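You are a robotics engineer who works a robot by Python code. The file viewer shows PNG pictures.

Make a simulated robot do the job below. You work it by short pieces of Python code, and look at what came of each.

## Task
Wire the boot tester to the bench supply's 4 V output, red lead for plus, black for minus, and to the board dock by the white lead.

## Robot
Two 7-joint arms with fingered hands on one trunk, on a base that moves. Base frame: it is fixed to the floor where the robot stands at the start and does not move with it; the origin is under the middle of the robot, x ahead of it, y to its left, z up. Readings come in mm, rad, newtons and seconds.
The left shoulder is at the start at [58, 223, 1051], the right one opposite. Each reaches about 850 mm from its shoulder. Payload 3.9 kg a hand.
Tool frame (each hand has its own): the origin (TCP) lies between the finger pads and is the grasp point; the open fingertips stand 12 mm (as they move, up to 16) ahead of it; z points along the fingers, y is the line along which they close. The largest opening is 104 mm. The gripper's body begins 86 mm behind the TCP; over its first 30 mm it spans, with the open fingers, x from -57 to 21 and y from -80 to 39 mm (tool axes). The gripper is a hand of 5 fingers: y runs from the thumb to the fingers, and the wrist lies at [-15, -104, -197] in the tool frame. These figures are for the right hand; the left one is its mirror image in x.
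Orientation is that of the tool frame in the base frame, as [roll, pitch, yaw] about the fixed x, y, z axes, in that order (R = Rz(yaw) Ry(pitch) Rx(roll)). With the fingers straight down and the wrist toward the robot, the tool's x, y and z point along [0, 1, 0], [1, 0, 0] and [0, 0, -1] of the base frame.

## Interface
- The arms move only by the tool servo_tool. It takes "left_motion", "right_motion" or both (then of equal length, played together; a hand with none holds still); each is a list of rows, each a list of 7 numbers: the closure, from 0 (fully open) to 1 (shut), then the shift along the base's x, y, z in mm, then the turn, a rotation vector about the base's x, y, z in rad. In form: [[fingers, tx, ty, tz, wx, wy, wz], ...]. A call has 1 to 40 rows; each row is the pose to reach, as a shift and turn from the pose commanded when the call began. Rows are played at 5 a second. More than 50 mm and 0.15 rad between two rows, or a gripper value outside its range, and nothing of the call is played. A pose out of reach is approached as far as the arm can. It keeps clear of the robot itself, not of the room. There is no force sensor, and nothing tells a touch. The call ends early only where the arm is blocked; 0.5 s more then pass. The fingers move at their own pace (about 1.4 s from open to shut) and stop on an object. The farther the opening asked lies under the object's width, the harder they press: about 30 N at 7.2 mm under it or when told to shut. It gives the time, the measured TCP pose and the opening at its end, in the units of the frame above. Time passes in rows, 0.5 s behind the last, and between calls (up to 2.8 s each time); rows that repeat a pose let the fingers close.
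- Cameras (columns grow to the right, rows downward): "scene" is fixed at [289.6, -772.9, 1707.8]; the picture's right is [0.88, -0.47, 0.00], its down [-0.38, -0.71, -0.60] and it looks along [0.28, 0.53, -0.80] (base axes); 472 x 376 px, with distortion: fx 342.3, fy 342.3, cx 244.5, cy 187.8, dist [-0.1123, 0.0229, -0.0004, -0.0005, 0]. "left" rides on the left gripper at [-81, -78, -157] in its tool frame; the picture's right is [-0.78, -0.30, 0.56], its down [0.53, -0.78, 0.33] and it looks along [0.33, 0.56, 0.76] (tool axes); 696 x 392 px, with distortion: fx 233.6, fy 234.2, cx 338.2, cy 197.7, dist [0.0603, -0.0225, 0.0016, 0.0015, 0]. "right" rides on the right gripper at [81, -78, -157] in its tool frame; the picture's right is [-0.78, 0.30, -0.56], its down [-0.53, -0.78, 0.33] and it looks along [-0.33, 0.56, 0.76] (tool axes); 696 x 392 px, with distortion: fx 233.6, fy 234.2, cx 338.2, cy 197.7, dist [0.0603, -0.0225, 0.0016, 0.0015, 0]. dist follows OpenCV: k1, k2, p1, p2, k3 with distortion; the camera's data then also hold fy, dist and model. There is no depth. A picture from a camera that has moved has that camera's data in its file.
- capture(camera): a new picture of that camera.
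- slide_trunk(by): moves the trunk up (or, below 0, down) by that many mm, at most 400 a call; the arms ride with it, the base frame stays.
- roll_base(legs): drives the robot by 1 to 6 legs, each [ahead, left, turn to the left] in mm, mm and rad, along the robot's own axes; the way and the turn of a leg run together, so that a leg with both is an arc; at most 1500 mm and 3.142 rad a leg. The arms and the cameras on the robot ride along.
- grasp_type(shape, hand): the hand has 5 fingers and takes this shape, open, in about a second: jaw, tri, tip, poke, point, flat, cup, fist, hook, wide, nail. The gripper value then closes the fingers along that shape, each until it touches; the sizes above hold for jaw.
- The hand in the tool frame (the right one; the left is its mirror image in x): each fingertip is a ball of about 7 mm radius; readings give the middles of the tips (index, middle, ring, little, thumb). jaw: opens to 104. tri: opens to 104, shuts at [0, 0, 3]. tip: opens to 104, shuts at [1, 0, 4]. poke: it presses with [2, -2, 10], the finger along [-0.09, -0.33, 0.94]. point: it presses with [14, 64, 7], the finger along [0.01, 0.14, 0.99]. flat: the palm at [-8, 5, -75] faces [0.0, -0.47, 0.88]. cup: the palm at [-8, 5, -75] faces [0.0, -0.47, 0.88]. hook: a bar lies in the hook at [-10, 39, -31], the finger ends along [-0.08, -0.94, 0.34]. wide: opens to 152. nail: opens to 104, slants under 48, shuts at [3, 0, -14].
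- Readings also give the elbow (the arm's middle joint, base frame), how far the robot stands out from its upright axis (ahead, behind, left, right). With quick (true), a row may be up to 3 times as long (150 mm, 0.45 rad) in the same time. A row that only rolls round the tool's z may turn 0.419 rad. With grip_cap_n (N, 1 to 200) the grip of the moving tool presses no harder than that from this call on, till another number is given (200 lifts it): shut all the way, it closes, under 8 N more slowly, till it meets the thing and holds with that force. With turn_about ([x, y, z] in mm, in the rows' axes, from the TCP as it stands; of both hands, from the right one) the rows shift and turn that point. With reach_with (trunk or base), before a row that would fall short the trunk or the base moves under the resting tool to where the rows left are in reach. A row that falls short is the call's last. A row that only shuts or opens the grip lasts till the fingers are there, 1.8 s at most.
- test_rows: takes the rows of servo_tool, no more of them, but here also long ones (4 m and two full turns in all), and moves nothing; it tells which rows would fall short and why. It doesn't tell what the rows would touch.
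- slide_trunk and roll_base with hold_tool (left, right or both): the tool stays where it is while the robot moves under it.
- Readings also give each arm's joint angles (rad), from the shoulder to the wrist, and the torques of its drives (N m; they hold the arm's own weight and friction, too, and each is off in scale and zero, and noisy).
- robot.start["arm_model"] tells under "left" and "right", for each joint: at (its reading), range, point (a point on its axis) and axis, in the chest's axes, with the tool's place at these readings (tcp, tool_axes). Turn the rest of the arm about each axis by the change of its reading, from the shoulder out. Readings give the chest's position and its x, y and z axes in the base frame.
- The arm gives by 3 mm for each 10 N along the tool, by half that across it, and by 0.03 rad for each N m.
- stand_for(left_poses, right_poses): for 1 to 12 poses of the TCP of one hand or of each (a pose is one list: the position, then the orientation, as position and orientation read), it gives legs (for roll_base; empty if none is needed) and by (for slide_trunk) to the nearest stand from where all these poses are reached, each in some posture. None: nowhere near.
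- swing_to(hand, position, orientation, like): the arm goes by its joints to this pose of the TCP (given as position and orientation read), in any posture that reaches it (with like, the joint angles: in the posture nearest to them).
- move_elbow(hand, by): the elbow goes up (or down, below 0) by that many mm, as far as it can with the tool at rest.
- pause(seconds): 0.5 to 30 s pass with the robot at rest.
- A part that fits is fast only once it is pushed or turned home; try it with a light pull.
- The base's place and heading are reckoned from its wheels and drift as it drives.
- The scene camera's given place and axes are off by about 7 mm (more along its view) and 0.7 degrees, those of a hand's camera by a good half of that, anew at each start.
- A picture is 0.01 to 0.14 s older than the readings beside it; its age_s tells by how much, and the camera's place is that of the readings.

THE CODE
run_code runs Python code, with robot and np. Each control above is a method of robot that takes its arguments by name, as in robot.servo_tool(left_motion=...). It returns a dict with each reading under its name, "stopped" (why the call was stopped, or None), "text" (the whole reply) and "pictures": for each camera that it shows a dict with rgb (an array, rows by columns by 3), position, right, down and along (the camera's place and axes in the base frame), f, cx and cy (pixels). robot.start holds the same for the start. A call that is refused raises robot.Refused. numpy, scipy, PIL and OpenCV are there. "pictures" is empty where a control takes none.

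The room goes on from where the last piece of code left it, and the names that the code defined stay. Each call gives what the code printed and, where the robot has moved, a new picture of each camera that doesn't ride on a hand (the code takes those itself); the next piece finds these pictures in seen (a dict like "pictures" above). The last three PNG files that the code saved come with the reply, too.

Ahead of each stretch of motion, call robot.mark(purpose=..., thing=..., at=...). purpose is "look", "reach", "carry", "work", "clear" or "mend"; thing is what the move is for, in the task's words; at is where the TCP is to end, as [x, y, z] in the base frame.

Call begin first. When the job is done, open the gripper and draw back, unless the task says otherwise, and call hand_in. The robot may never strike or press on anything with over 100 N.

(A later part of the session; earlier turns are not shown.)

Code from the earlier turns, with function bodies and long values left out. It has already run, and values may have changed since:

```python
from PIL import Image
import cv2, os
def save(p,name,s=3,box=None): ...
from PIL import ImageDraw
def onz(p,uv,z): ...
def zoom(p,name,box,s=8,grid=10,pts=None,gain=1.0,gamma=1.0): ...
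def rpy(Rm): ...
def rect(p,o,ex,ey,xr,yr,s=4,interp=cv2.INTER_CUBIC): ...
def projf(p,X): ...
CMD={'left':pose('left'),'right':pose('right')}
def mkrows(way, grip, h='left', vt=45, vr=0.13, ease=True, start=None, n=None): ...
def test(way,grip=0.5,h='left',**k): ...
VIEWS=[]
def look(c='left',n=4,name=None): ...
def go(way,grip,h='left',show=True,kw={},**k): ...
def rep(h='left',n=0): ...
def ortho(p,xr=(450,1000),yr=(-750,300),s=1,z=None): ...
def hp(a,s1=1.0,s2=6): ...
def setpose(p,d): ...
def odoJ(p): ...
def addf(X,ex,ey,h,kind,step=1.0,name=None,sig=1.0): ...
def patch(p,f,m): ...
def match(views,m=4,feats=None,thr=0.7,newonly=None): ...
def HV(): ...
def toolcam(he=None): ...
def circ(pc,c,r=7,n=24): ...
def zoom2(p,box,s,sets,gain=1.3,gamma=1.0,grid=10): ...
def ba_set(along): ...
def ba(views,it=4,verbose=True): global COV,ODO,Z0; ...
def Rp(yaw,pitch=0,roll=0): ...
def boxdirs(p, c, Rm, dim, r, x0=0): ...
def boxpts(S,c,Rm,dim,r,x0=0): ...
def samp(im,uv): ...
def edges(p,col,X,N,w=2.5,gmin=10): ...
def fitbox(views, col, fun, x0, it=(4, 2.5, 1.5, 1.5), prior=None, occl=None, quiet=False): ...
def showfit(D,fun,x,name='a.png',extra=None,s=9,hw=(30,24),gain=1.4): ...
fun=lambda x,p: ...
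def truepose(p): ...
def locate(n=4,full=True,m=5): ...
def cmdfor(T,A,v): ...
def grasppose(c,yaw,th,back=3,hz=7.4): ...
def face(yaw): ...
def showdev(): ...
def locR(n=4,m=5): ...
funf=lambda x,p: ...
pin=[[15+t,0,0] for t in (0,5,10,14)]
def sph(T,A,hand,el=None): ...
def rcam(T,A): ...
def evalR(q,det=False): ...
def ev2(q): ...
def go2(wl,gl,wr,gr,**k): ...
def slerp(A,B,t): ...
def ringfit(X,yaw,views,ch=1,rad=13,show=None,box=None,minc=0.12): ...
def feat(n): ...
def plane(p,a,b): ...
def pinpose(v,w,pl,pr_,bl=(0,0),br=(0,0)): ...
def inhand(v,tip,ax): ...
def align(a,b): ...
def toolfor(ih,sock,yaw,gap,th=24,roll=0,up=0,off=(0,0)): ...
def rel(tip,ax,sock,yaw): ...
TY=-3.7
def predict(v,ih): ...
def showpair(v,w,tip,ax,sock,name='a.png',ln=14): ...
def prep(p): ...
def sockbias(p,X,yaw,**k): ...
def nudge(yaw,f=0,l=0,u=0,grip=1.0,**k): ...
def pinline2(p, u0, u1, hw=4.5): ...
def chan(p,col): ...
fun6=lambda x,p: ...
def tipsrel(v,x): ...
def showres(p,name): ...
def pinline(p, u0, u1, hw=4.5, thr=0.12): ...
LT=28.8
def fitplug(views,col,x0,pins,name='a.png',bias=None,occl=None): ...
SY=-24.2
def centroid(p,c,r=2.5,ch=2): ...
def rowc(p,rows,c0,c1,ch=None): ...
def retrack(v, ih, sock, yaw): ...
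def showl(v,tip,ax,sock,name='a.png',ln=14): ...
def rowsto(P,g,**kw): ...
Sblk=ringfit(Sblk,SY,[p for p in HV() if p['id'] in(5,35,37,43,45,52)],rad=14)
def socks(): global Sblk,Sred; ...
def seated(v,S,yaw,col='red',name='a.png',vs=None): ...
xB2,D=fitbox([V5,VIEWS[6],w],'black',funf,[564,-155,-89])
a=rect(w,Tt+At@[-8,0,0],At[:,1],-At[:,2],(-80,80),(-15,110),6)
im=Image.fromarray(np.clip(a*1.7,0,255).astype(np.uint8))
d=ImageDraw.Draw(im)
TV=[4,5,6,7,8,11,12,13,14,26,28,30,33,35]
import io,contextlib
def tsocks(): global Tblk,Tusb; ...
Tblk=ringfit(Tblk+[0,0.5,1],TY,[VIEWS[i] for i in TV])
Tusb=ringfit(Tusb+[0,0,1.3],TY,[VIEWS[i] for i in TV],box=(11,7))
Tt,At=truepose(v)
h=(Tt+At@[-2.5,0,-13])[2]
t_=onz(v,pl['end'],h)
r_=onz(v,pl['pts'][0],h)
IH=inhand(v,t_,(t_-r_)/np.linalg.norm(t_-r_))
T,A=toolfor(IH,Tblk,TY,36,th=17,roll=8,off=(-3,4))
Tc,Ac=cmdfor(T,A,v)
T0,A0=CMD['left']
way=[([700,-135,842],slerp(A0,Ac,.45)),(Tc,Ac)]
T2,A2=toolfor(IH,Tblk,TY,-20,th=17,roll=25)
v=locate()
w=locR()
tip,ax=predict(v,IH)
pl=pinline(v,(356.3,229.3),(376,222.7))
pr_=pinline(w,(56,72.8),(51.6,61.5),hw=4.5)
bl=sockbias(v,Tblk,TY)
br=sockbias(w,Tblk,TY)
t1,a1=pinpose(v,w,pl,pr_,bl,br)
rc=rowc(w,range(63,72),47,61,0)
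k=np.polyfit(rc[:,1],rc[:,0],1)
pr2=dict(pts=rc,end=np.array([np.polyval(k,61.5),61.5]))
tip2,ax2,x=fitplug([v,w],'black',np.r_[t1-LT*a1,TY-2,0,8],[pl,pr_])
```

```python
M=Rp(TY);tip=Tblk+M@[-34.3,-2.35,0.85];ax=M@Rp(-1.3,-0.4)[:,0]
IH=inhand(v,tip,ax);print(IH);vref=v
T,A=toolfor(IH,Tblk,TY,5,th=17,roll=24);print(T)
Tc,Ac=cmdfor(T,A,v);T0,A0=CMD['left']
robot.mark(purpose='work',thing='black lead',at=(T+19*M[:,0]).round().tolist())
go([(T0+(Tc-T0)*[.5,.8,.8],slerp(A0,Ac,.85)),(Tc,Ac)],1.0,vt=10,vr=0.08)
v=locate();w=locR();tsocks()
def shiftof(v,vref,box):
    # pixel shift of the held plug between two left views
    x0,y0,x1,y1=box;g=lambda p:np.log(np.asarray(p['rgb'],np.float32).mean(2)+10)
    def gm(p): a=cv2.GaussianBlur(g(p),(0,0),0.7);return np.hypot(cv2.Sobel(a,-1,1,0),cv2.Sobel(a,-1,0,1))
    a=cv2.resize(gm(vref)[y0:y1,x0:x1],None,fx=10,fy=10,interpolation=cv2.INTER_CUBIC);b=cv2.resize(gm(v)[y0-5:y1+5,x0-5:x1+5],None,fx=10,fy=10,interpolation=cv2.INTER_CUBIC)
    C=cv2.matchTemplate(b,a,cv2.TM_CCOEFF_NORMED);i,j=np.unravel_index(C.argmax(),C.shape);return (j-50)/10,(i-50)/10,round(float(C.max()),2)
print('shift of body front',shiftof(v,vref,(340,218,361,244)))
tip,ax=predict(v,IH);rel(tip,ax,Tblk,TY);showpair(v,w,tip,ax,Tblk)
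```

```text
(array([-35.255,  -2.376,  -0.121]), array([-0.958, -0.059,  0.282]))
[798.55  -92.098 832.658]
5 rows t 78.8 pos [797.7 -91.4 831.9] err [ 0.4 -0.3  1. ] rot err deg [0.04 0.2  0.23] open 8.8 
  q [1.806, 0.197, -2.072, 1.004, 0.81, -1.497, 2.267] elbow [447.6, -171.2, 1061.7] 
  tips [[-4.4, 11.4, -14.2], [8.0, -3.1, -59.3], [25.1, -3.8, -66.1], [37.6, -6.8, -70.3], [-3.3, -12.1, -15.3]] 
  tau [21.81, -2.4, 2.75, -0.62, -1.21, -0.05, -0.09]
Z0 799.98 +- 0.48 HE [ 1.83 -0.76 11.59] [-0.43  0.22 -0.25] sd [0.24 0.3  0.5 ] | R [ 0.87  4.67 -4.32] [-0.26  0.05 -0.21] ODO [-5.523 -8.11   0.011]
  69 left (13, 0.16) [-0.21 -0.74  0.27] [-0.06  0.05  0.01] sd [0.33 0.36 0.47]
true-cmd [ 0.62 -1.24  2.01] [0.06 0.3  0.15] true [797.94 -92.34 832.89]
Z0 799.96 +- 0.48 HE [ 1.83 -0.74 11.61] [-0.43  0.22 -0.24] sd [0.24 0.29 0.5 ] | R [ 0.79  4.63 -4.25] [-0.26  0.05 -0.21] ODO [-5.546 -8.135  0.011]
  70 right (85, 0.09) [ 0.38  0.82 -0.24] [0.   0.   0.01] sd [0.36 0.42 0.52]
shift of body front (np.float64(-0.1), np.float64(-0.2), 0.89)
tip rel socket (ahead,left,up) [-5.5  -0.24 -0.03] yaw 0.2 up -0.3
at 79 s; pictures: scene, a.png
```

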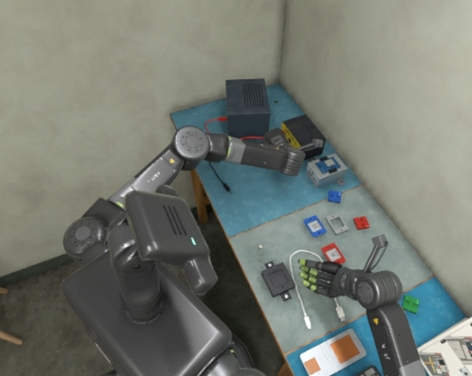

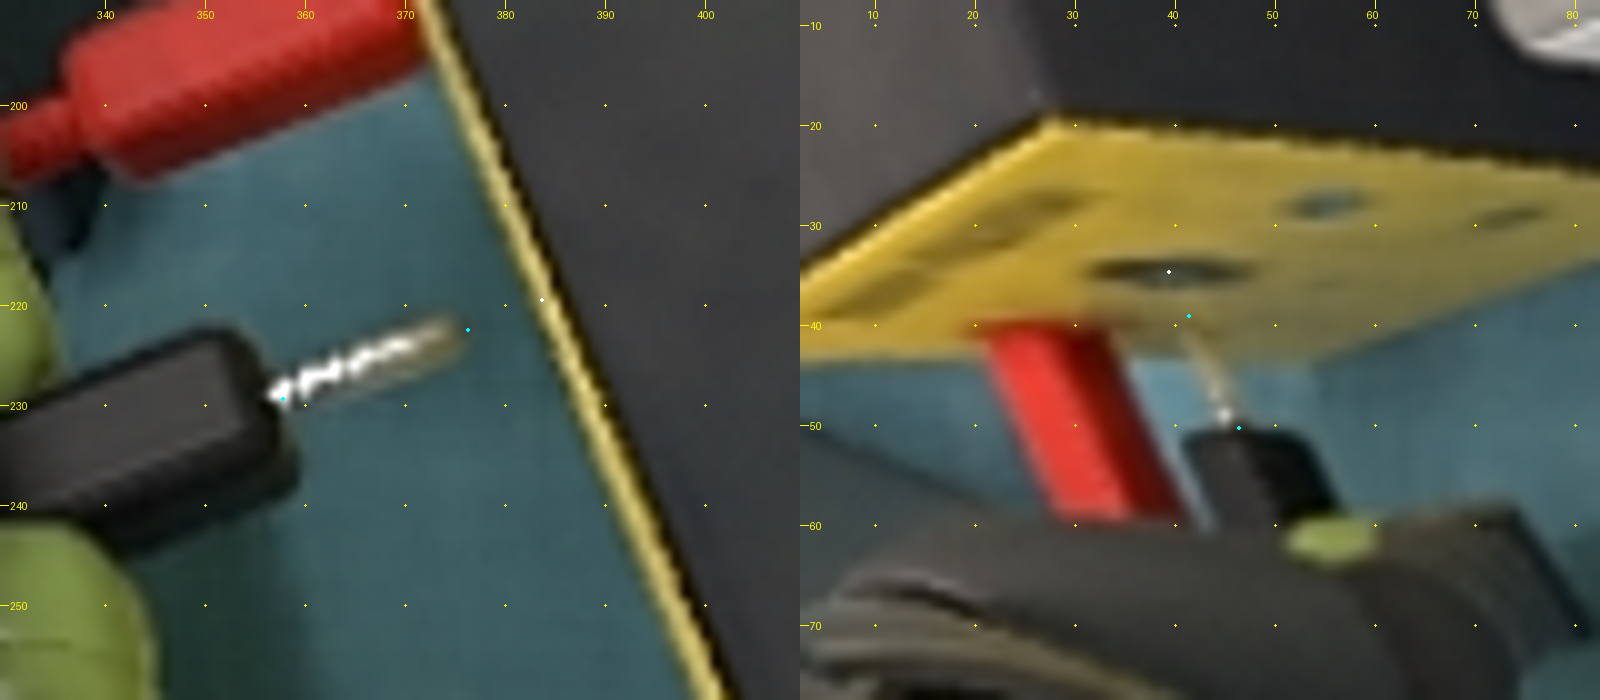

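```python
nudge(TY,4.9,0.2,0,n=2)
v=locate();tsocks();tip,ax=predict(v,IH);e=rel(tip,ax,Tblk,TY)
if np.hypot(e[1],e[2])<0.55:
    nudge(TY,4.5,-e[1]*0.5,-e[2]*0.5,n=2)
    v=locate();tsocks();tip,ax=predict(v,IH);e=rel(tip,ax,Tblk,TY)
w=locR();print('shift',shiftof(v,vref,(330,222,352,246)));showpair(v,w,tip,ax,Tblk)
```

```text
2 rows t 80.4 pos [802.7 -91.1 832.4] err [0.5 0.1 1.5] rot err deg [0.04 0.2  0.23] open 8.8 
  q [1.798, 0.182, -2.066, 0.965, 0.81, -1.487, 2.25] elbow [451.7, -179.5, 1058.9] 
  tips [[-4.4, 11.4, -14.2], [8.0, -3.1, -59.3], [25.1, -3.8, -66.1], [37.6, -6.8, -70.3], [-3.3, -12.1, -15.3]] 
  tau [22.01, -3.22, 3.37, -0.79, -1.06, 0.01, -0.08]
Z0 800.02 +- 0.47 HE [ 1.8  -0.75 11.54] [-0.44  0.22 -0.25] sd [0.24 0.29 0.49] | R [ 0.79  4.66 -4.31] [-0.26  0.05 -0.21] ODO [-5.534 -8.135  0.011]
  71 left (15, 0.14) [-0.45 -0.56 -0.11] [-0.06  0.01  0.03] sd [0.33 0.36 0.47]
true-cmd [ 1.12 -1.34  1.95] [0.1  0.15 0.11] true [803.34 -92.55 832.82]
tip rel socket (ahead,left,up) [-0.12 -0.11 -0.06] yaw 0.1 up -0.2
2 rows t 81.3 pos [806.  -92.  831.7] err [-0.7 -0.6  0.8] rot err deg [0.04 0.2  0.23] open 9.0 
  q [1.791, 0.168, -2.065, 0.935, 0.81, -1.478, 2.238] elbow [453.6, -178.3, 1056.1] 
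  tips [[-4.2, 9.1, -15.3], [8.0, -3.1, -59.3], [25.1, -3.8, -66.1], [37.6, -6.8, -70.3], [-3.3, -12.1, -15.3]] 
  tau [22.42, -2.13, 3.19, -0.69, -1.39, 0.35, -0.03]
Z0 799.92 +- 0.46 HE [ 1.84 -0.71 11.67] [-0.43  0.22 -0.25] sd [0.24 0.29 0.48] | R [ 0.8   4.6  -4.22] [-0.26  0.05 -0.21] ODO [-5.553 -8.164  0.011]
  72 left (15, 0.09) [-0.25  0.78 -0.26] [ 0.05  0.   -0.08] sd [0.3  0.34 0.44]
true-cmd [ 0.18 -1.11  1.52] [0.12 0.2  0.07] true [806.9  -92.56 832.43]
tip rel socket (ahead,left,up) [ 3.41  0.1  -0.39] yaw 0.1 up -0.2
Z0 799.9 +- 0.46 HE [ 1.84 -0.69 11.68] [-0.43  0.22 -0.24] sd [0.24 0.29 0.48] | R [ 0.75  4.57 -4.16] [-0.25  0.05 -0.21] ODO [-5.568 -8.173  0.011]
  73 right (90, 0.09) [ 0.27  0.74 -0.26] [ 0.   -0.02 -0.  ] sd [0.36 0.41 0.51]
shift (np.float64(0.3), np.float64(-0.4), 0.78)
at 81 s; pictures: scene, a.png
```

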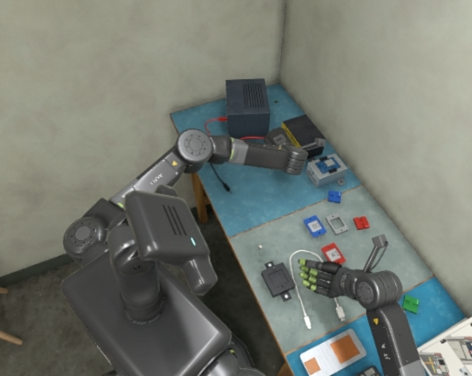

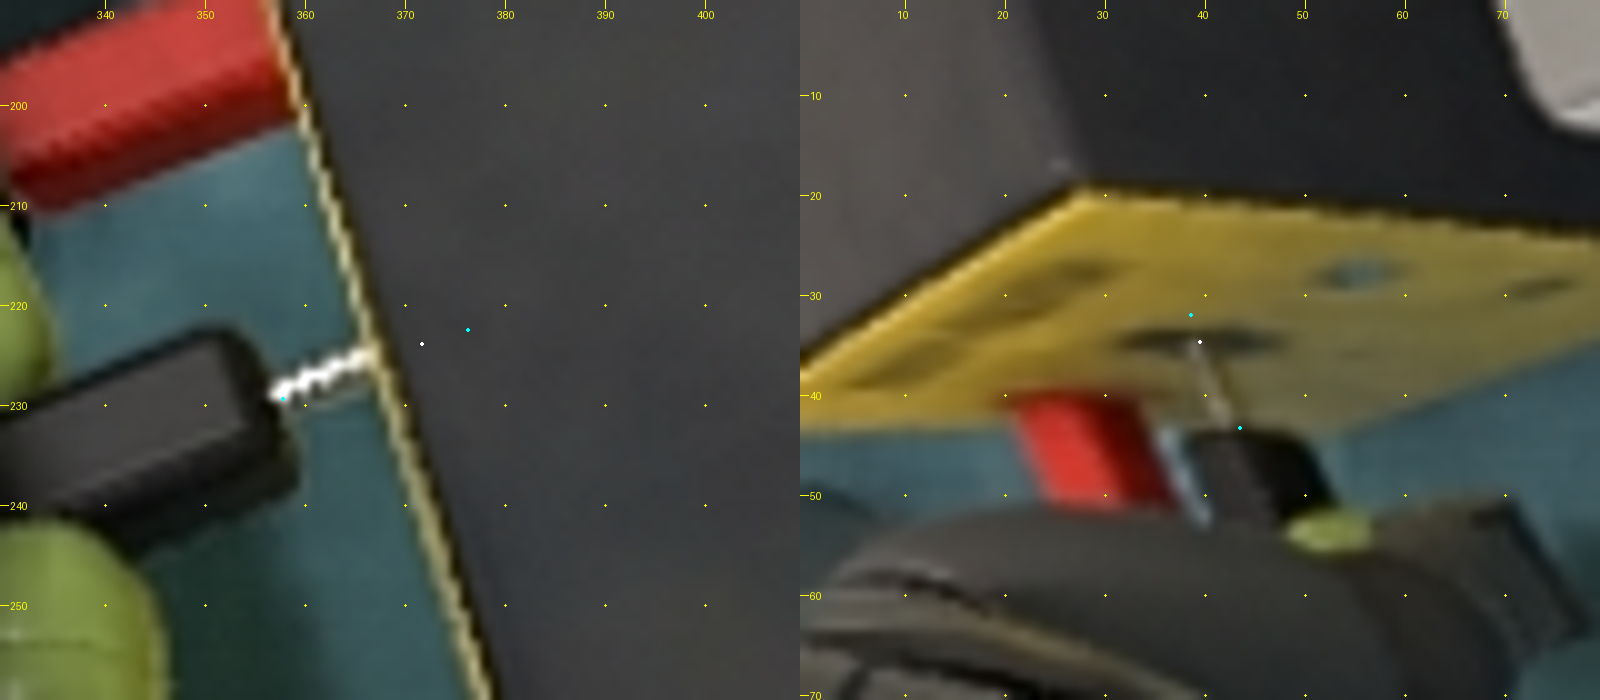

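```python
nudge(TY,20,-0.9,-2.0,n=7)
v=locate();w=locR();tsocks();tip,ax=predict(v,IH);e=rel(tip,ax,Tblk,TY)
M=Rp(TY)
a=zoom2(v,(290,195,370,270),10,[(projf(v,[Tblk-30*M[:,0],Tblk-30*M[:,0]+[0,0,6]]),(255,255,255))],gain=2);b=zoom2(w,(5,5,85,80),10,[(projf(w,[Tblk]),(255,255,255))],gain=1.6)
Image.fromarray(np.hstack([np.array(a),np.array(b)])).save('a.png')
```

```text
7 rows t 83.4 pos [824.  -92.9 831.5] err [-2.6  0.7  2.6] rot err deg [0.08 0.08 0.42] open 8.5 
  q [1.751, 0.093, -2.047, 0.766, 0.812, -1.429, 2.171] elbow [464.1, -201.9, 1043.6] 
  tips [[-4.6, 11.2, -14.1], [8.0, -3.1, -59.3], [25.1, -3.8, -66.1], [37.6, -6.8, -70.3], [-1.7, -12.3, -15.5]] 
  tau [23.24, -5.63, 4.09, -0.81, -1.6, 1.88, 0.15]
Z0 799.94 +- 0.45 HE [ 1.84 -0.72 11.63] [-0.43  0.22 -0.24] sd [0.23 0.29 0.47] | R [ 0.73  4.6  -4.16] [-0.25  0.05 -0.21] ODO [-5.563 -8.174  0.011]
  74 left (14, 0.16) [ 0.66 -0.53  1.1 ] [-0.09  0.03 -0.11] sd [0.29 0.35 0.45]
true-cmd [-1.99 -0.27  3.32] [0.05 0.17 0.29] true [824.63 -93.91 832.23]
Z0 799.93 +- 0.45 HE [ 1.83 -0.71 11.63] [-0.43  0.22 -0.24] sd [0.23 0.29 0.47] | R [ 0.67  4.55 -4.14] [-0.26  0.05 -0.21] ODO [-5.59  -8.202  0.011]
  75 right (85, 0.08) [ 0.39  0.64 -0.23] [0.01 0.01 0.  ] sd [0.35 0.4  0.51]
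tip rel socket (ahead,left,up) [21.24 -0.01 -0.55] yaw 0.3 up -0.2
at 83 s; pictures: scene, a.png
```

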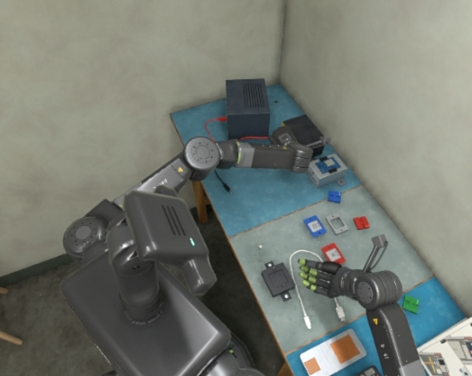

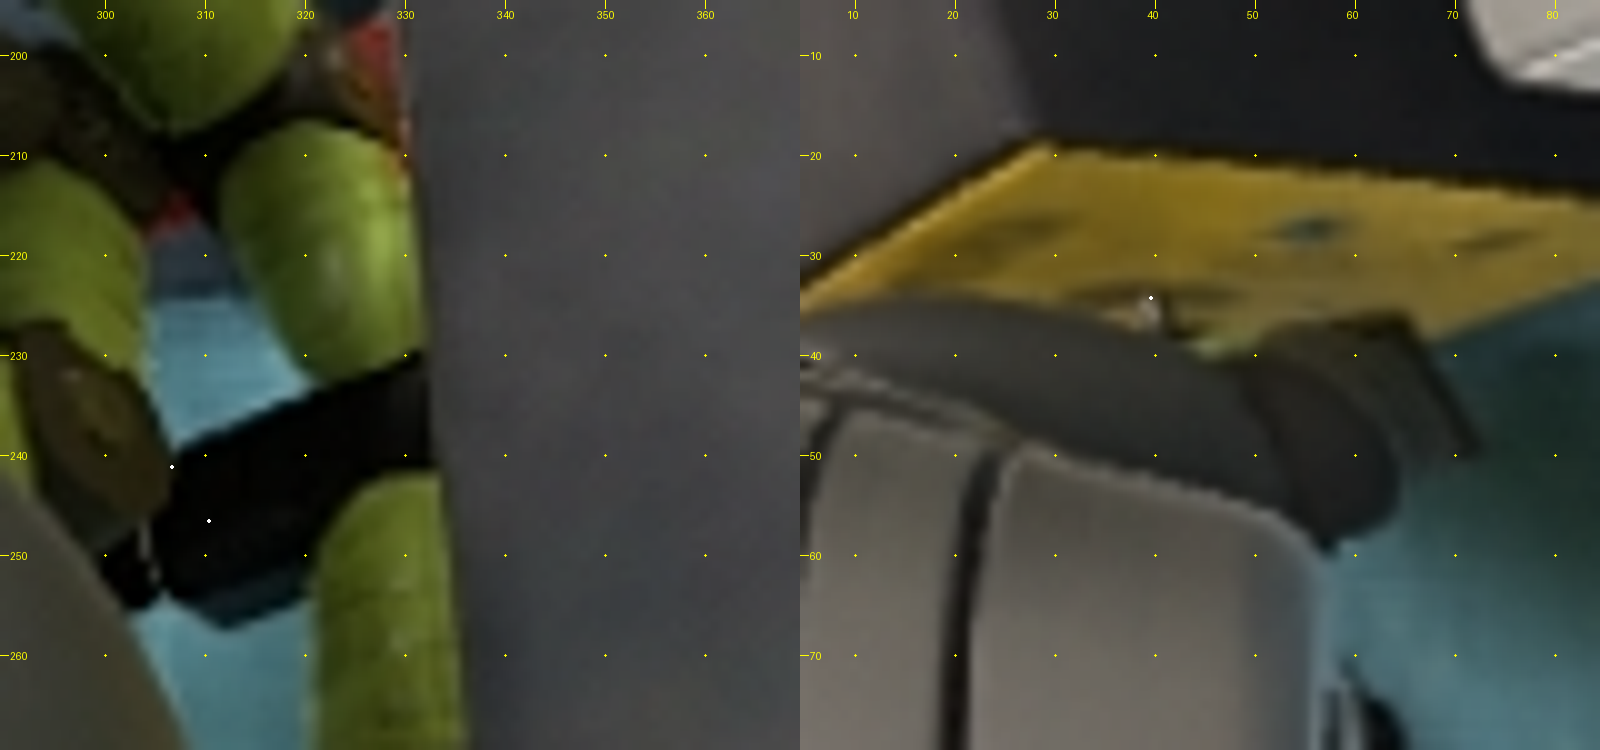

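```python
T0,A0=CMD['left'];M=Rp(TY)
robot.mark(purpose='mend',thing='black lead',at=[819,-93,832])
rowsto([T0+M@[-2.8,0.5,1.3],T0+M@[-3,0.6,1.5],T0+M@[-8,0.7,1.7],T0+M@[-14.5,0.8,1.8]],[0.9,0.8,0.8,0.8])
v=locate();w=locR();tsocks();tip,ax=predict(v,IH);e=rel(tip,ax,Tblk,TY)
a=zoom2(v,(290,195,370,270),10,[(projf(v,[Tblk-30*M[:,0],Tblk-30*M[:,0]+[0,0,6]]),(255,255,255))],gain=2);b=zoom2(w,(5,5,85,80),10,[(projf(w,[Tblk]),(255,255,255))],gain=1.6)
Image.fromarray(np.hstack([np.array(a),np.array(b)])).save('a.png')
Tt,At=truepose(v);print([(M.T@(Tt+At@t-Tblk)).round(1) for t in v['tips'][[0,4]]])
```

```text
4 rows t 85.3 pos [811.8 -93.2 831.9] err [-0.4 -1.3  1.2] rot err deg [0.04 0.14 0.23] open 20.7 
  q [1.777, 0.152, -2.047, 0.895, 0.798, -1.471, 2.218] elbow [457.9, -186.7, 1054.4] 
  tips [[-3.2, 17.3, -14.3], [7.5, -4.5, -47.1], [24.7, -6.6, -55.6], [36.3, -7.5, -62.6], [-1.3, -17.9, -14.7]] 
  tau [21.75, -2.23, 2.87, -1.12, -1.09, 0.13, -0.11]
Z0 800.04 +- 0.44 HE [ 1.81 -0.73 11.52] [-0.43  0.22 -0.24] sd [0.23 0.29 0.46] | R [ 0.65  4.61 -4.21] [-0.26  0.05 -0.21] ODO [-5.56  -8.229  0.011]
  76 left (14, 0.14) [ 0.56 -0.94 -0.09] [ 0.02  0.03 -0.02] sd [0.29 0.34 0.45]
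true-cmd [-0.08 -1.03  1.99] [0.2  0.18 0.13] true [812.12 -92.93 832.69]
Z0 800.03 +- 0.44 HE [ 1.81 -0.72 11.53] [-0.43  0.22 -0.24] sd [0.23 0.29 0.46] | R [ 0.6   4.58 -4.18] [-0.26  0.05 -0.21] ODO [-5.573 -8.239  0.011]
  77 right (87, 0.08) [ 0.37  0.57 -0.14] [-0.    0.    0.01] sd [0.35 0.4  0.5 ]
tip rel socket (ahead,left,up) [ 8.75  0.15 -0.25] yaw 0.1 up -0.2
[array([-27.1,  14.3,  11.2]), array([-26.9, -17.9,  -3.3])]
at 85 s; pictures: scene, a.png
```

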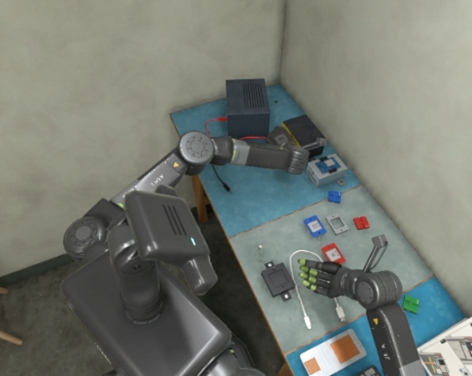

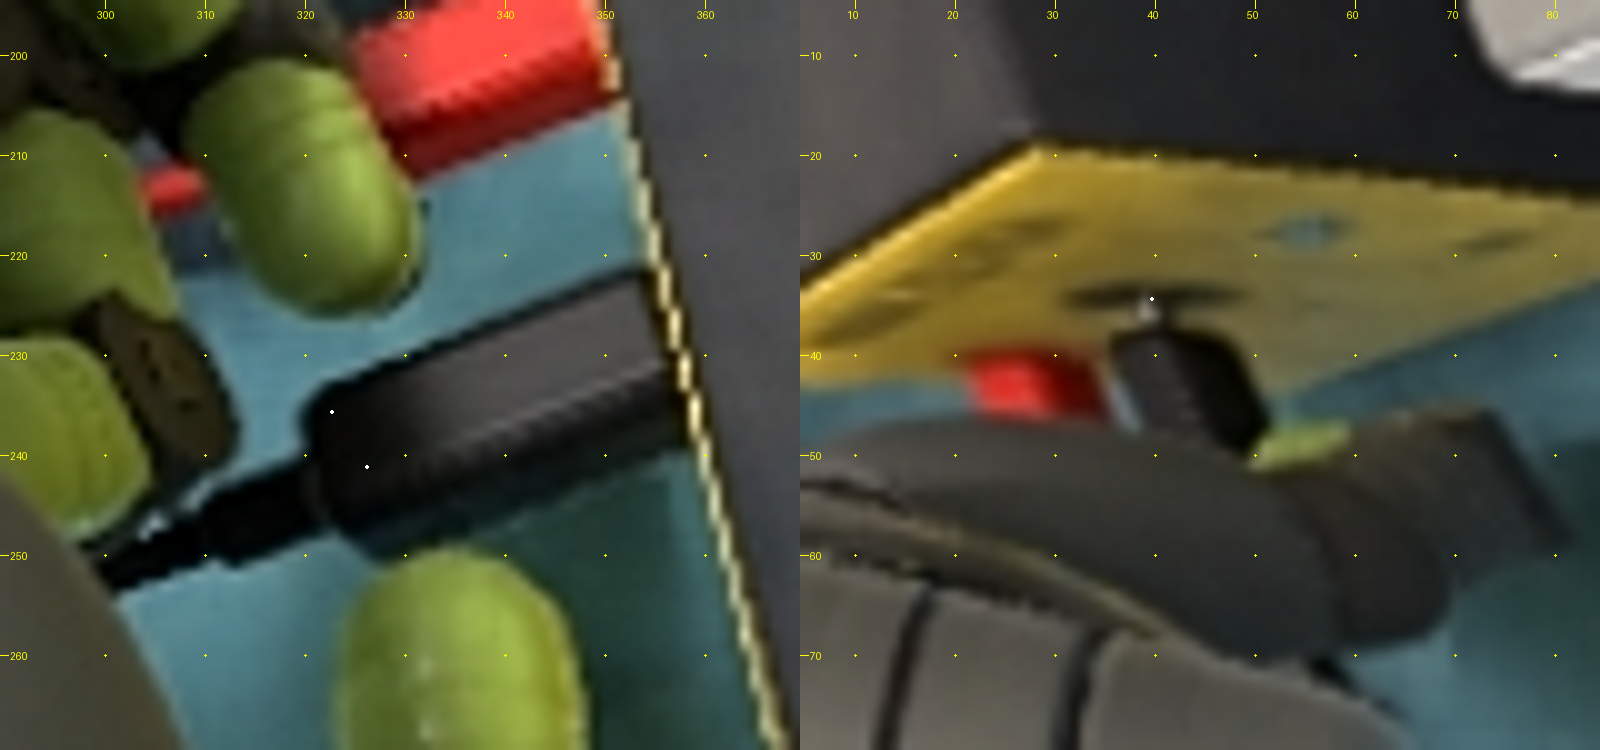

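```python
T0,A0=CMD['left']
T1=T0+M@[1,0.6,-1.3]
rowsto([T1,T1,T1],[0.88,1,1],grip_cap_n=200)
robot.mark(purpose='work',thing='black lead',at=[819,-93,832])
nudge(TY,12,-0.8,-2.2,n=5)
v=locate();w=locR();tsocks();tip,ax=predict(v,IH);e=rel(tip,ax,Tblk,TY)
a=zoom2(v,(290,195,370,270),10,[(projf(v,[Tblk-30*M[:,0],Tblk-30*M[:,0]+[0,0,6]]),(255,255,255))],gain=2);b=zoom2(w,(5,5,85,80),10,[(projf(w,[Tblk]),(255,255,255))],gain=1.6)
Image.fromarray(np.hstack([np.array(a),np.array(b)])).save('a.png')
```

```text
3 rows t 86.8 pos [813.  -92.  831.2] err [-0.2 -0.6  1.8] rot err deg [0.05 0.25 0.29] open 7.8 
  q [1.773, 0.147, -2.046, 0.883, 0.799, -1.466, 2.215] elbow [455.9, -189.2, 1050.8] 
  tips [[-4.0, 11.0, -13.3], [8.0, -3.8, -51.5], [24.8, -7.0, -59.0], [36.3, -8.2, -64.8], [-2.4, -11.9, -15.4]] 
  tau [22.0, -3.3, 2.73, -0.6, -1.13, 0.27, -0.1]
5 rows t 88.2 pos [818.7 -91.1 829.1] err [-6.5  1.8  1.9] rot err deg [-0.02  0.15  0.56] open 6.2 
  q [1.747, 0.106, -2.039, 0.785, 0.799, -1.438, 2.18] elbow [463.0, -200.8, 1042.8] 
  tips [[-3.2, 10.9, -12.7], [8.2, -3.6, -58.7], [24.1, -5.3, -65.5], [37.0, -6.4, -70.6], [-1.2, -11.0, -16.0]] 
  tau [23.44, -6.28, 3.65, -0.96, -2.01, 2.92, 0.13]
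Z0 799.97 +- 0.44 HE [ 1.82 -0.72 11.58] [-0.43  0.22 -0.25] sd [0.23 0.29 0.46] | R [ 0.61  4.55 -4.13] [-0.26  0.05 -0.21] ODO [-5.594 -8.215  0.011]
  78 left (16, 0.13) [-0.1   0.29  0.82] [-0.1  -0.09 -0.03] sd [0.28 0.33 0.44]
true-cmd [-5.56  0.93  2.79] [0.01 0.08 0.53] true [819.6  -92.01 830.  ]
Z0 799.98 +- 0.44 HE [ 1.83 -0.73 11.57] [-0.44  0.22 -0.25] sd [0.23 0.29 0.46] | R [ 0.64  4.58 -4.1 ] [-0.26  0.05 -0.21] ODO [-5.593 -8.203  0.011]
  79 right (85, 0.1) [-0.69 -0.13 -0.3 ] [-0.02  0.02  0.03] sd [0.35 0.4  0.5 ]
tip rel socket (ahead,left,up) [16.14  1.75 -2.78] yaw 0.5 up -0.1
at 88 s; pictures: scene, a.png
```

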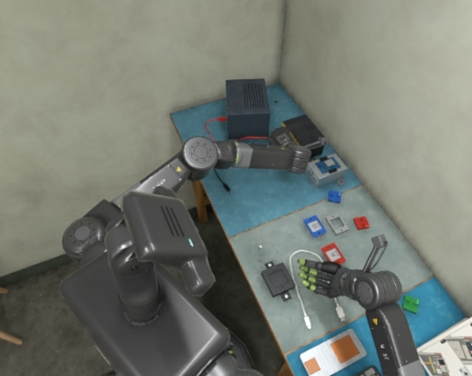

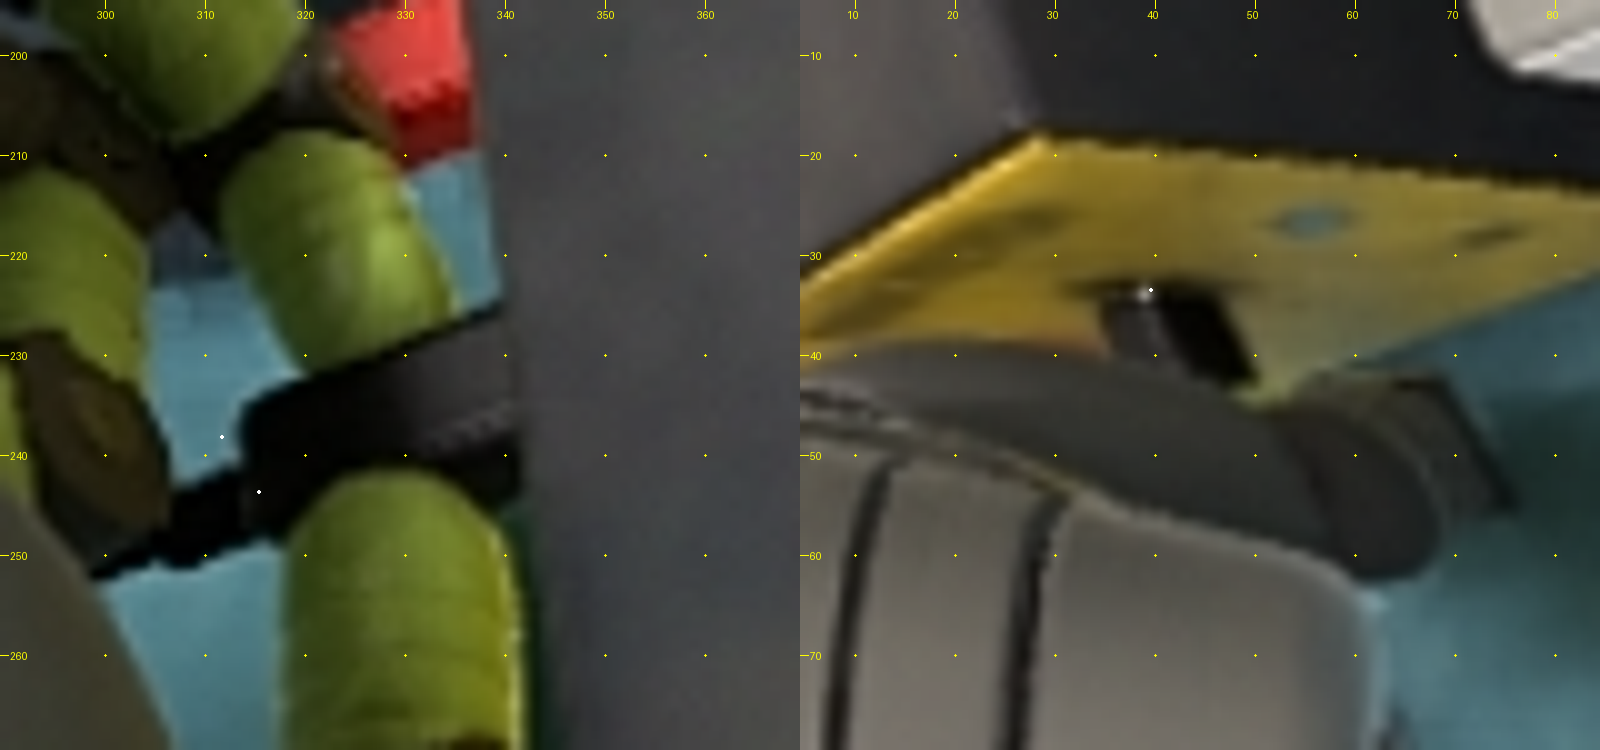

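```python
T0,A0=CMD['left'];M=Rp(TY)
robot.mark(purpose='clear',thing='black lead',at=[775,-115,885])
e=np.array([-6.6,1.3,1.2])
rowsto([T0+e*0.6,T0+e,T0+e,T0+e],[1,1,0.88,0.77])
T0=CMD['left'][0]
go([(T0+M@[-3,-6,15],A0),(T0+M@[-45,-22,55],A0)],0.75,vt=24)
v=locate();w=locR();tsocks();save(w,'r.png',2);save(v,'l.png',2)
seated(v,Tblk,TY,'black',vs=[v,w])
```

```text
4 rows t 90.5 pos [817.2 -92.5 829.1] err [-1.4 -0.9  0.7] rot err deg [0.08 0.08 0.13] open 24.0 
  q [1.759, 0.126, -2.037, 0.836, 0.794, -1.452, 2.194] elbow [458.2, -194.3, 1048.9] 
  tips [[-1.8, 19.6, -14.0], [7.8, -4.3, -47.9], [24.9, -8.2, -56.6], [37.3, -7.7, -61.5], [-2.4, -19.8, -14.6]] 
  tau [21.72, -2.0, 2.4, -0.91, -1.18, 0.07, -0.06]
4 rows t 91.8 pos [ 772.9 -112.6  884.3] err [ 0.7 -1.9  0.9] rot err deg [0.03 0.08 0.12] open 25.9 
  q [1.915, 0.272, -2.016, 1.225, 0.827, -1.642, 2.276] elbow [434.4, -153.5, 1099.5] 
  tips [[-2.0, 20.3, -14.3], [7.9, -4.3, -46.7], [25.7, -6.4, -54.3], [35.8, -8.2, -62.0], [-2.1, -20.7, -15.0]] 
  tau [20.48, -2.4, 4.24, -0.7, -1.02, -0.06, -0.14]
Z0 799.83 +- 0.43 HE [ 1.8  -0.73 11.72] [-0.44  0.22 -0.25] sd [0.23 0.29 0.45] | R [ 0.62  4.47 -3.99] [-0.26  0.05 -0.21] ODO [-5.681 -8.244  0.011]
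  80 left (31, 0.11) [-1.45  0.66  0.39] [ 0.01 -0.   -0.03] sd [0.28 0.33 0.42]
true-cmd [ 0.55 -1.15  2.95] [0.14 0.01 0.13] true [ 772.79 -111.85  886.36]
Z0 799.84 +- 0.43 HE [ 1.8  -0.74 11.71] [-0.44  0.22 -0.25] sd [0.22 0.29 0.45] | R [ 0.7   4.55 -4.08] [-0.25  0.05 -0.21] ODO [-5.647 -8.214  0.011]
  81 right (90, 0.07) [-0.75 -1.37  0.89] [ 0.03  0.   -0.08] sd [0.35 0.39 0.5 ]
n [26, 42] med 0.2 sd [0.11 0.22 0.16 1.43]
gap,left,up,roll [-0.58 -1.72  0.4  -6.71]
at 92 s; pictures: scene, r.png, l.png, a.png
```

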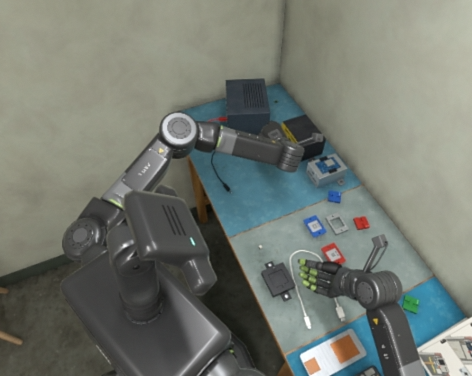

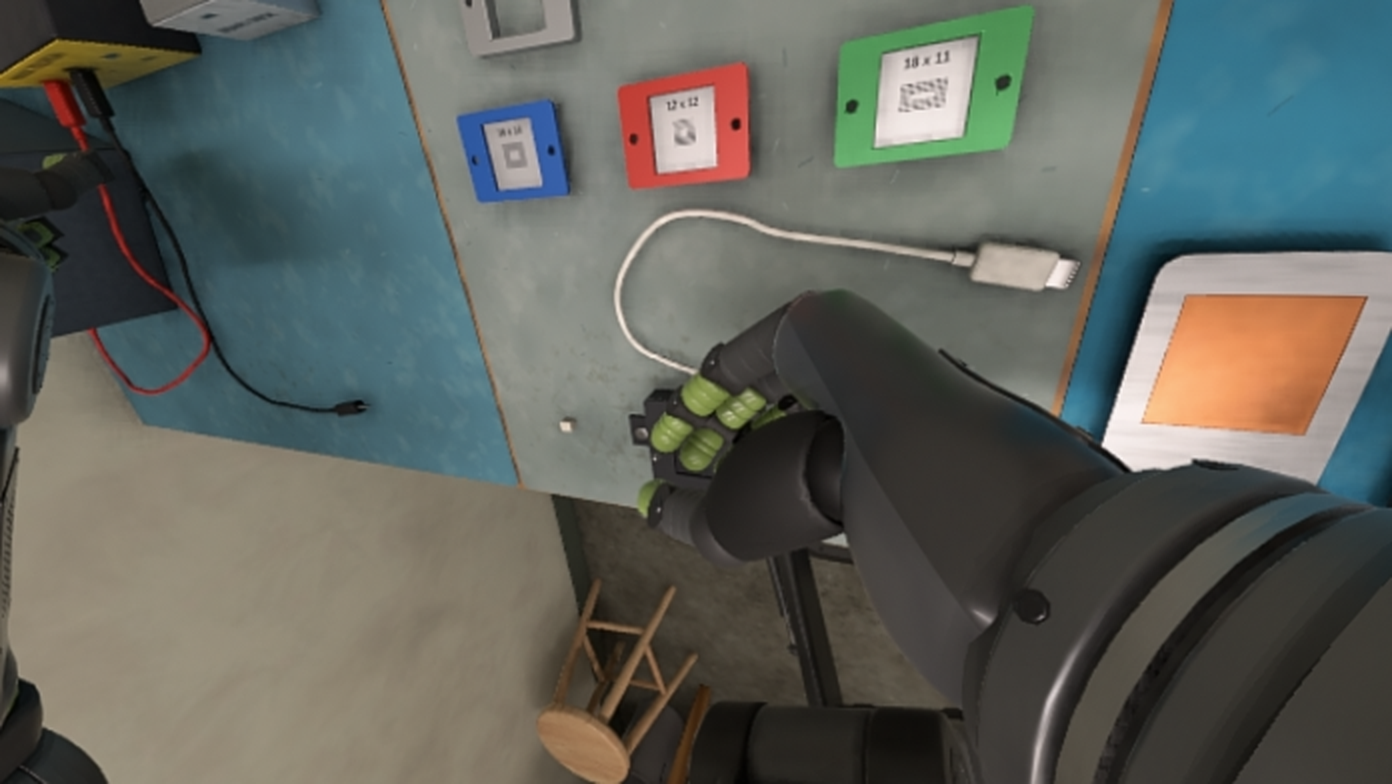

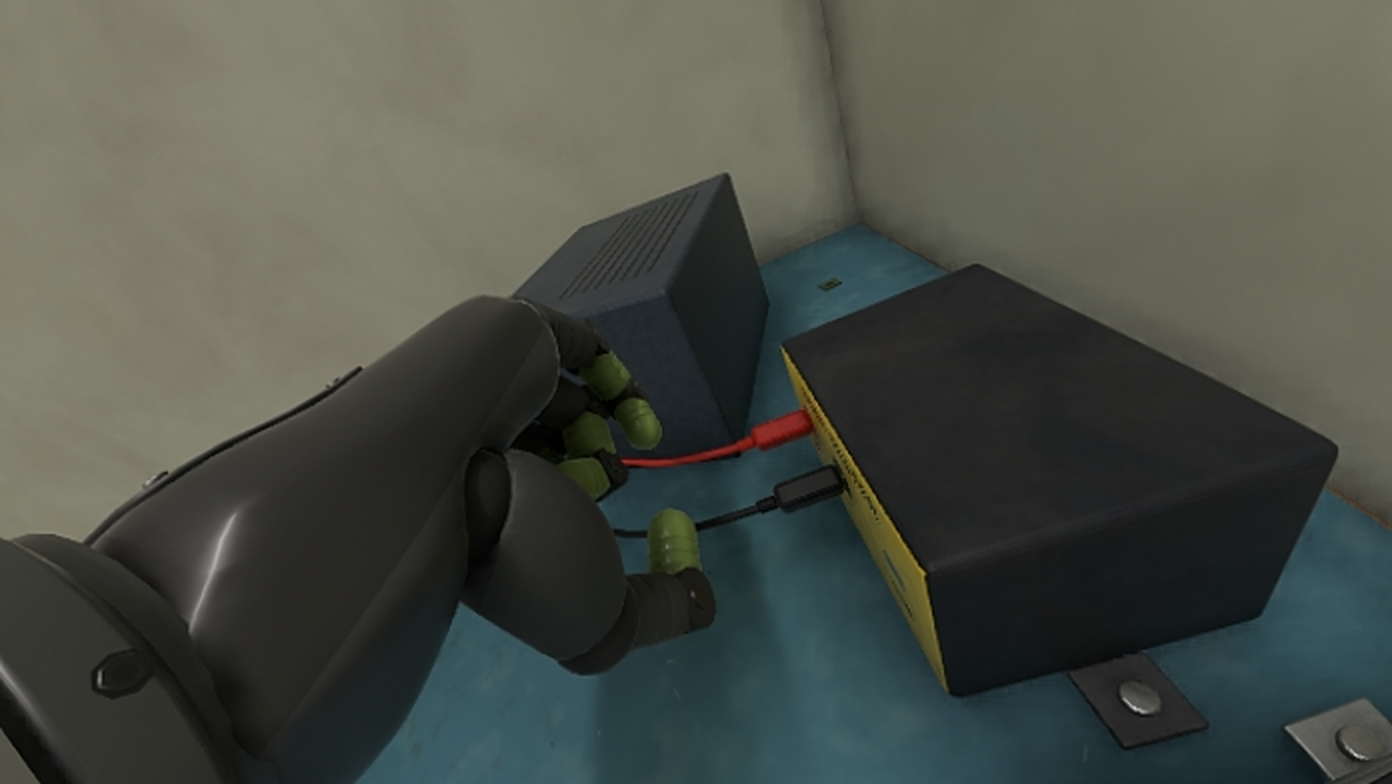

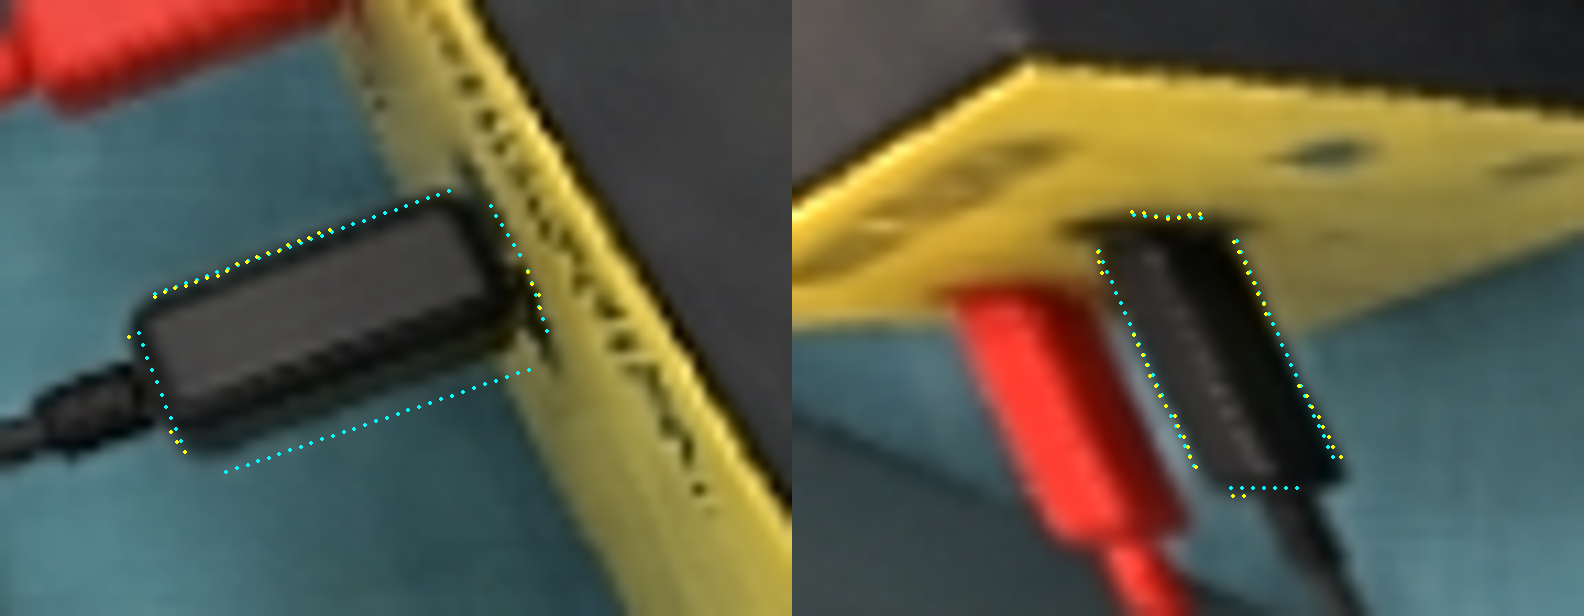

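```python
for i in (61,63,66,68,70,73,75,77,79,69,71,72,74,76,78): VIEWS[i]['skip']=True
xB2,D=fitbox([w],'black',funf,xB2);print(xB2)
T,A=grasppose(xB2,xB2[2],17,back=5,hz=8.0);print(T)
robot.mark(purpose='reach',thing='black lead',at=T.round().tolist())
Tc,Ac=cmdfor(T+[0,0,26],A,VIEWS[62]);T0,A0=CMD['left']
way=[([660,-150,880],slerp(A0,Ac,.55)),(Tc,Ac)]
test(way+[(Tc-[0,0,28],Ac)])
go(way,0.73)
v=locate();w=locR()
xB2,D=fitbox([v,w],'black',funf,xB2);print(xB2);showfit(D,funf,xB2,'a.png',pin)
```

```text
n [26] med 0.22 sd [0.53 1.41 1.03]
[ 560.78  -155.007  -81.873]
[ 560.363 -152.085  793.618]
18 rows: every row is in reach
left fingertips at the last pose, as now bent (base frame): [[580.0, -145.0, 805.0], [554.0, -130.0, 834.0], [548.0, -112.0, 836.0], [545.0, -99.0, 840.0], [540.0, -151.0, 806.0]]
13 rows t 95.5 pos [ 561.9 -149.   819.9] err [0.5 0.1 2.7] rot err deg [-0.04 -0.21 -0.11] open 27.6 
  q [2.122, 1.236, -2.182, 2.014, 1.386, -0.606, 0.754] elbow [168.4, 0.4, 1086.0] 
  tips [[-2.5, 21.4, -13.3], [7.9, -4.3, -46.7], [25.7, -6.4, -54.3], [35.8, -8.2, -62.0], [-1.5, -21.7, -14.9]] 
  tau [11.33, -6.95, 5.78, 1.22, -0.4, 1.31, 0.03]
Z0 799.67 +- 0.49 HE [ 1.91 -0.67 11.85] [-0.43  0.22 -0.26] sd [0.24 0.3  0.5 ] | R [ 1.32  4.99 -4.15] [-0.26  0.04 -0.23] ODO [-5.42  -7.935  0.01 ]
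  82 left (88, 0.08) [-0.45  0.62  0.34] [ 0.01 -0.04  0.08] sd [0.25 0.33 0.48]
true-cmd [ 0.56 -1.29  3.07] [ 0.02 -0.21 -0.12] true [ 561.93 -150.39  820.27]
Z0 799.61 +- 0.48 HE [ 1.91 -0.63 11.9 ] [-0.43  0.22 -0.26] sd [0.24 0.29 0.5 ] | R [ 1.17  4.93 -4.15] [-0.25  0.05 -0.23] ODO [-5.435 -8.012  0.01 ]
  83 right (106, 0.09) [0.64 0.67 0.56] [-0.03 -0.03  0.01] sd [0.35 0.41 0.53]
n [62, 27] med 0.2 sd [0.04 0.1  0.32]
[ 561.021 -156.243  -82.441]
at 95 s; pictures: scene, a.png
```

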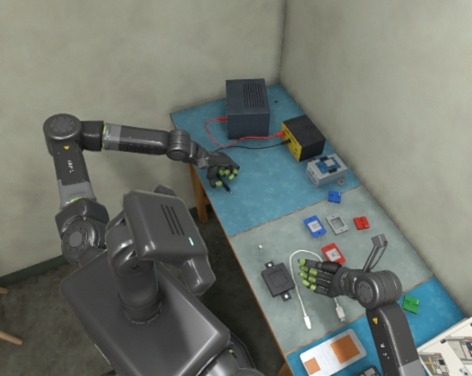

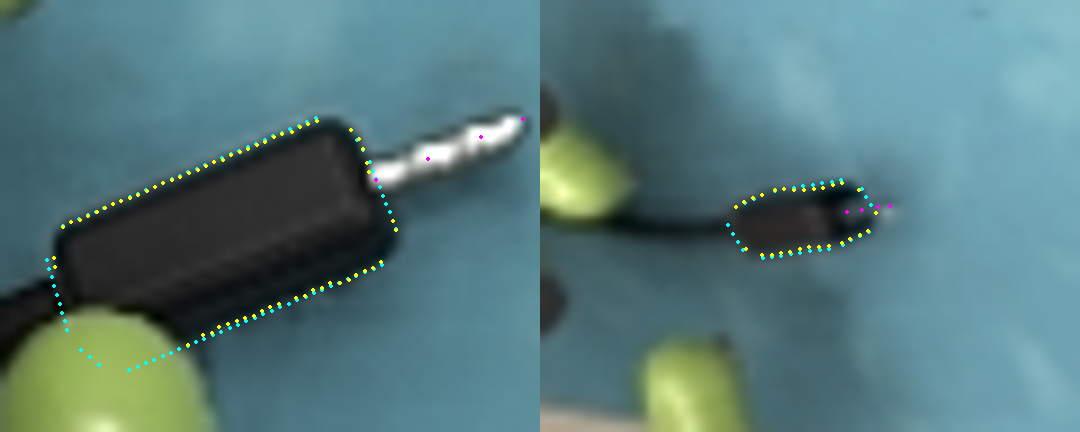

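```python
T,A=grasppose(xB2,xB2[2],17,back=5,hz=8.0);print(T)
Tc,Ac=cmdfor(T,A,v)
go([(Tc,Ac)],0.73,vt=10)
v=locate();tipsrel(v,xB2)
zoom(v,'b.png',(270,180,400,310),5,gain=1.5)
```

```text
[ 560.633 -153.317  793.384]
3 rows t 96.3 pos [ 558.4 -153.6  793. ] err [-1.7 -1.6  2.7] rot err deg [0.25 0.08 0.16] open 27.4 
  q [2.056, 1.215, -2.189, 2.007, 1.297, -0.559, 0.817] elbow [179.6, -0.2, 1078.0] 
  tips [[-1.8, 21.6, -13.1], [7.9, -4.3, -46.7], [25.7, -6.4, -54.3], [35.8, -8.2, -62.0], [-1.5, -21.7, -14.9]] 
  tau [10.9, -5.69, 5.01, 1.12, -0.36, 1.01, -0.07]
Z0 799.62 +- 0.48 HE [ 1.92 -0.61 11.87] [-0.43  0.22 -0.26] sd [0.23 0.29 0.49] | R [ 1.17  4.92 -4.16] [-0.25  0.05 -0.23] ODO [-5.411 -8.03   0.01 ]
  84 left (81, 0.09) [-0.32  0.24  0.09] [-0.07 -0.01  0.  ] sd [0.24 0.31 0.47]
true-cmd [ 0.93 -2.6   3.82] [ 0.31 -0.08  0.22] true [ 561.01 -154.62  794.14]
tips rel plug (ahead,left,height) [array([-3.8, 21.8,  7.5]), array([ -4.3, -21.5,   9.3])]
at 96 s; pictures: scene, b.png
```

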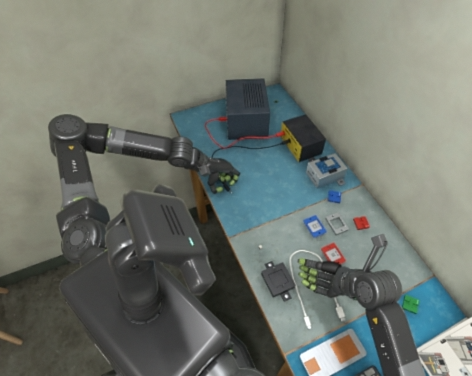

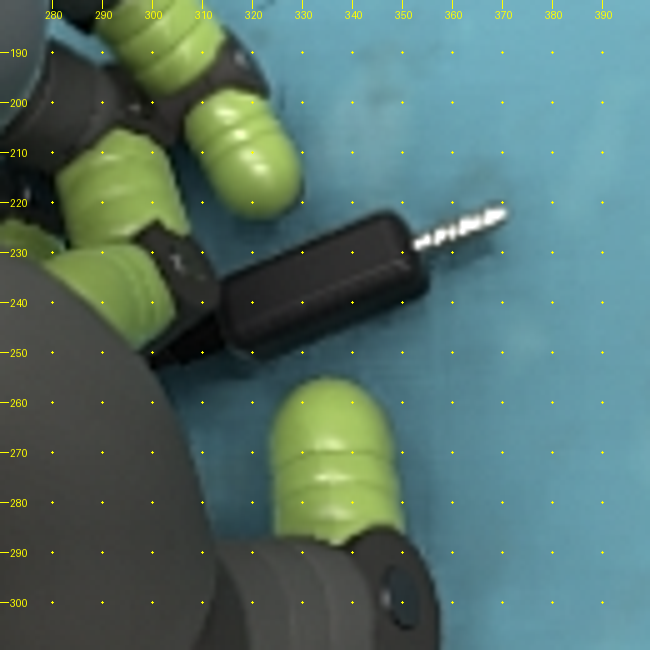

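```python
T0,A0=CMD['left'];M=Rp(xB2[2]);T1=T0+M@[-1.8,0.5,0]
rowsto([T1]*4,[0.78,0.88,1,1],grip_cap_n=20)
robot.mark(purpose='carry',thing='black lead',at=[655,78,832])
go([(T1+[1,4,24],A0)],1.0,vt=10,kw=dict(grip_cap_n=28))
v=locate();socks()
zoom(v,'a.png',(290,195,390,285),7,gain=1.5)
print(Sblk)
IH0=(np.array([-35,-2,-1.]),np.array([-0.957,-0.04,0.287]))
T,A=toolfor(IH0,Sblk,SY,27,th=17,roll=12,off=(-2,3));print(T)
Tc,Ac=cmdfor(T,A,VIEWS[52]);T0,A0=CMD['left']
way=[([572,-95,885],slerp(A0,Ac,.3)),([585,25,905],slerp(A0,Ac,.8)),(Tc+[-10,-2,30],Ac),(Tc,Ac)]
T2,A2=toolfor(IH0,Sblk,SY,-20,th=17,roll=24)
test(way+[(T2,A2)],1.0)
```

```text
4 rows t 98.0 pos [ 560.6 -151.6  793. ] err [ 0.3 -1.4  2.7] rot err deg [ 0.27 -0.03  0.31] open 12.2 
  q [1.963, 1.223, -2.1, 1.991, 1.292, -0.576, 0.794] elbow [175.3, 1.5, 1072.2] 
  tips [[-3.5, 12.3, -15.8], [7.5, -2.5, -58.1], [25.0, -6.2, -65.3], [37.3, -6.3, -70.8], [-2.6, -11.7, -17.0]] 
  tau [10.0, -5.36, 4.45, 1.88, -0.28, 0.78, -0.19]
3 rows t 99.0 pos [ 561.  -146.7  814.4] err [-0.3 -0.5  0.1] rot err deg [0.25 0.08 0.28] open 9.8 
  q [2.004, 1.241, -2.072, 1.991, 1.375, -0.632, 0.731] elbow [168.0, 2.2, 1079.7] 
  tips [[-3.4, 11.2, -13.2], [8.4, -0.6, -59.8], [25.2, -2.8, -65.8], [36.4, -5.2, -71.6], [-2.0, -12.2, -16.1]] 
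  tau [12.1, -5.24, 5.29, 1.66, -0.24, 1.04, -0.16]
Z0 799.59 +- 0.48 HE [ 1.91 -0.67 11.89] [-0.43  0.23 -0.26] sd [0.22 0.29 0.49] | R [ 1.17  4.92 -4.16] [-0.25  0.05 -0.23] ODO [-5.441 -7.923  0.01 ]
  85 left (89, 0.07) [ 0.43 -0.7   0.79] [-0.06  0.05  0.02] sd [0.24 0.31 0.47]
true-cmd [ 0.98 -1.38  1.26] [ 0.31 -0.02  0.31] true [ 562.32 -147.55  815.57]
[673.953  66.582 841.825]
[619.348  92.158 834.194]
14 rows: every row is in reach
left fingertips at the last pose, as now bent (base frame): [[664.0, 80.0, 852.0], [631.0, 64.0, 884.0], [613.0, 68.0, 883.0], [600.0, 71.0, 884.0], [654.0, 61.0, 844.0]]
at 99 s; pictures: scene, a.png
```

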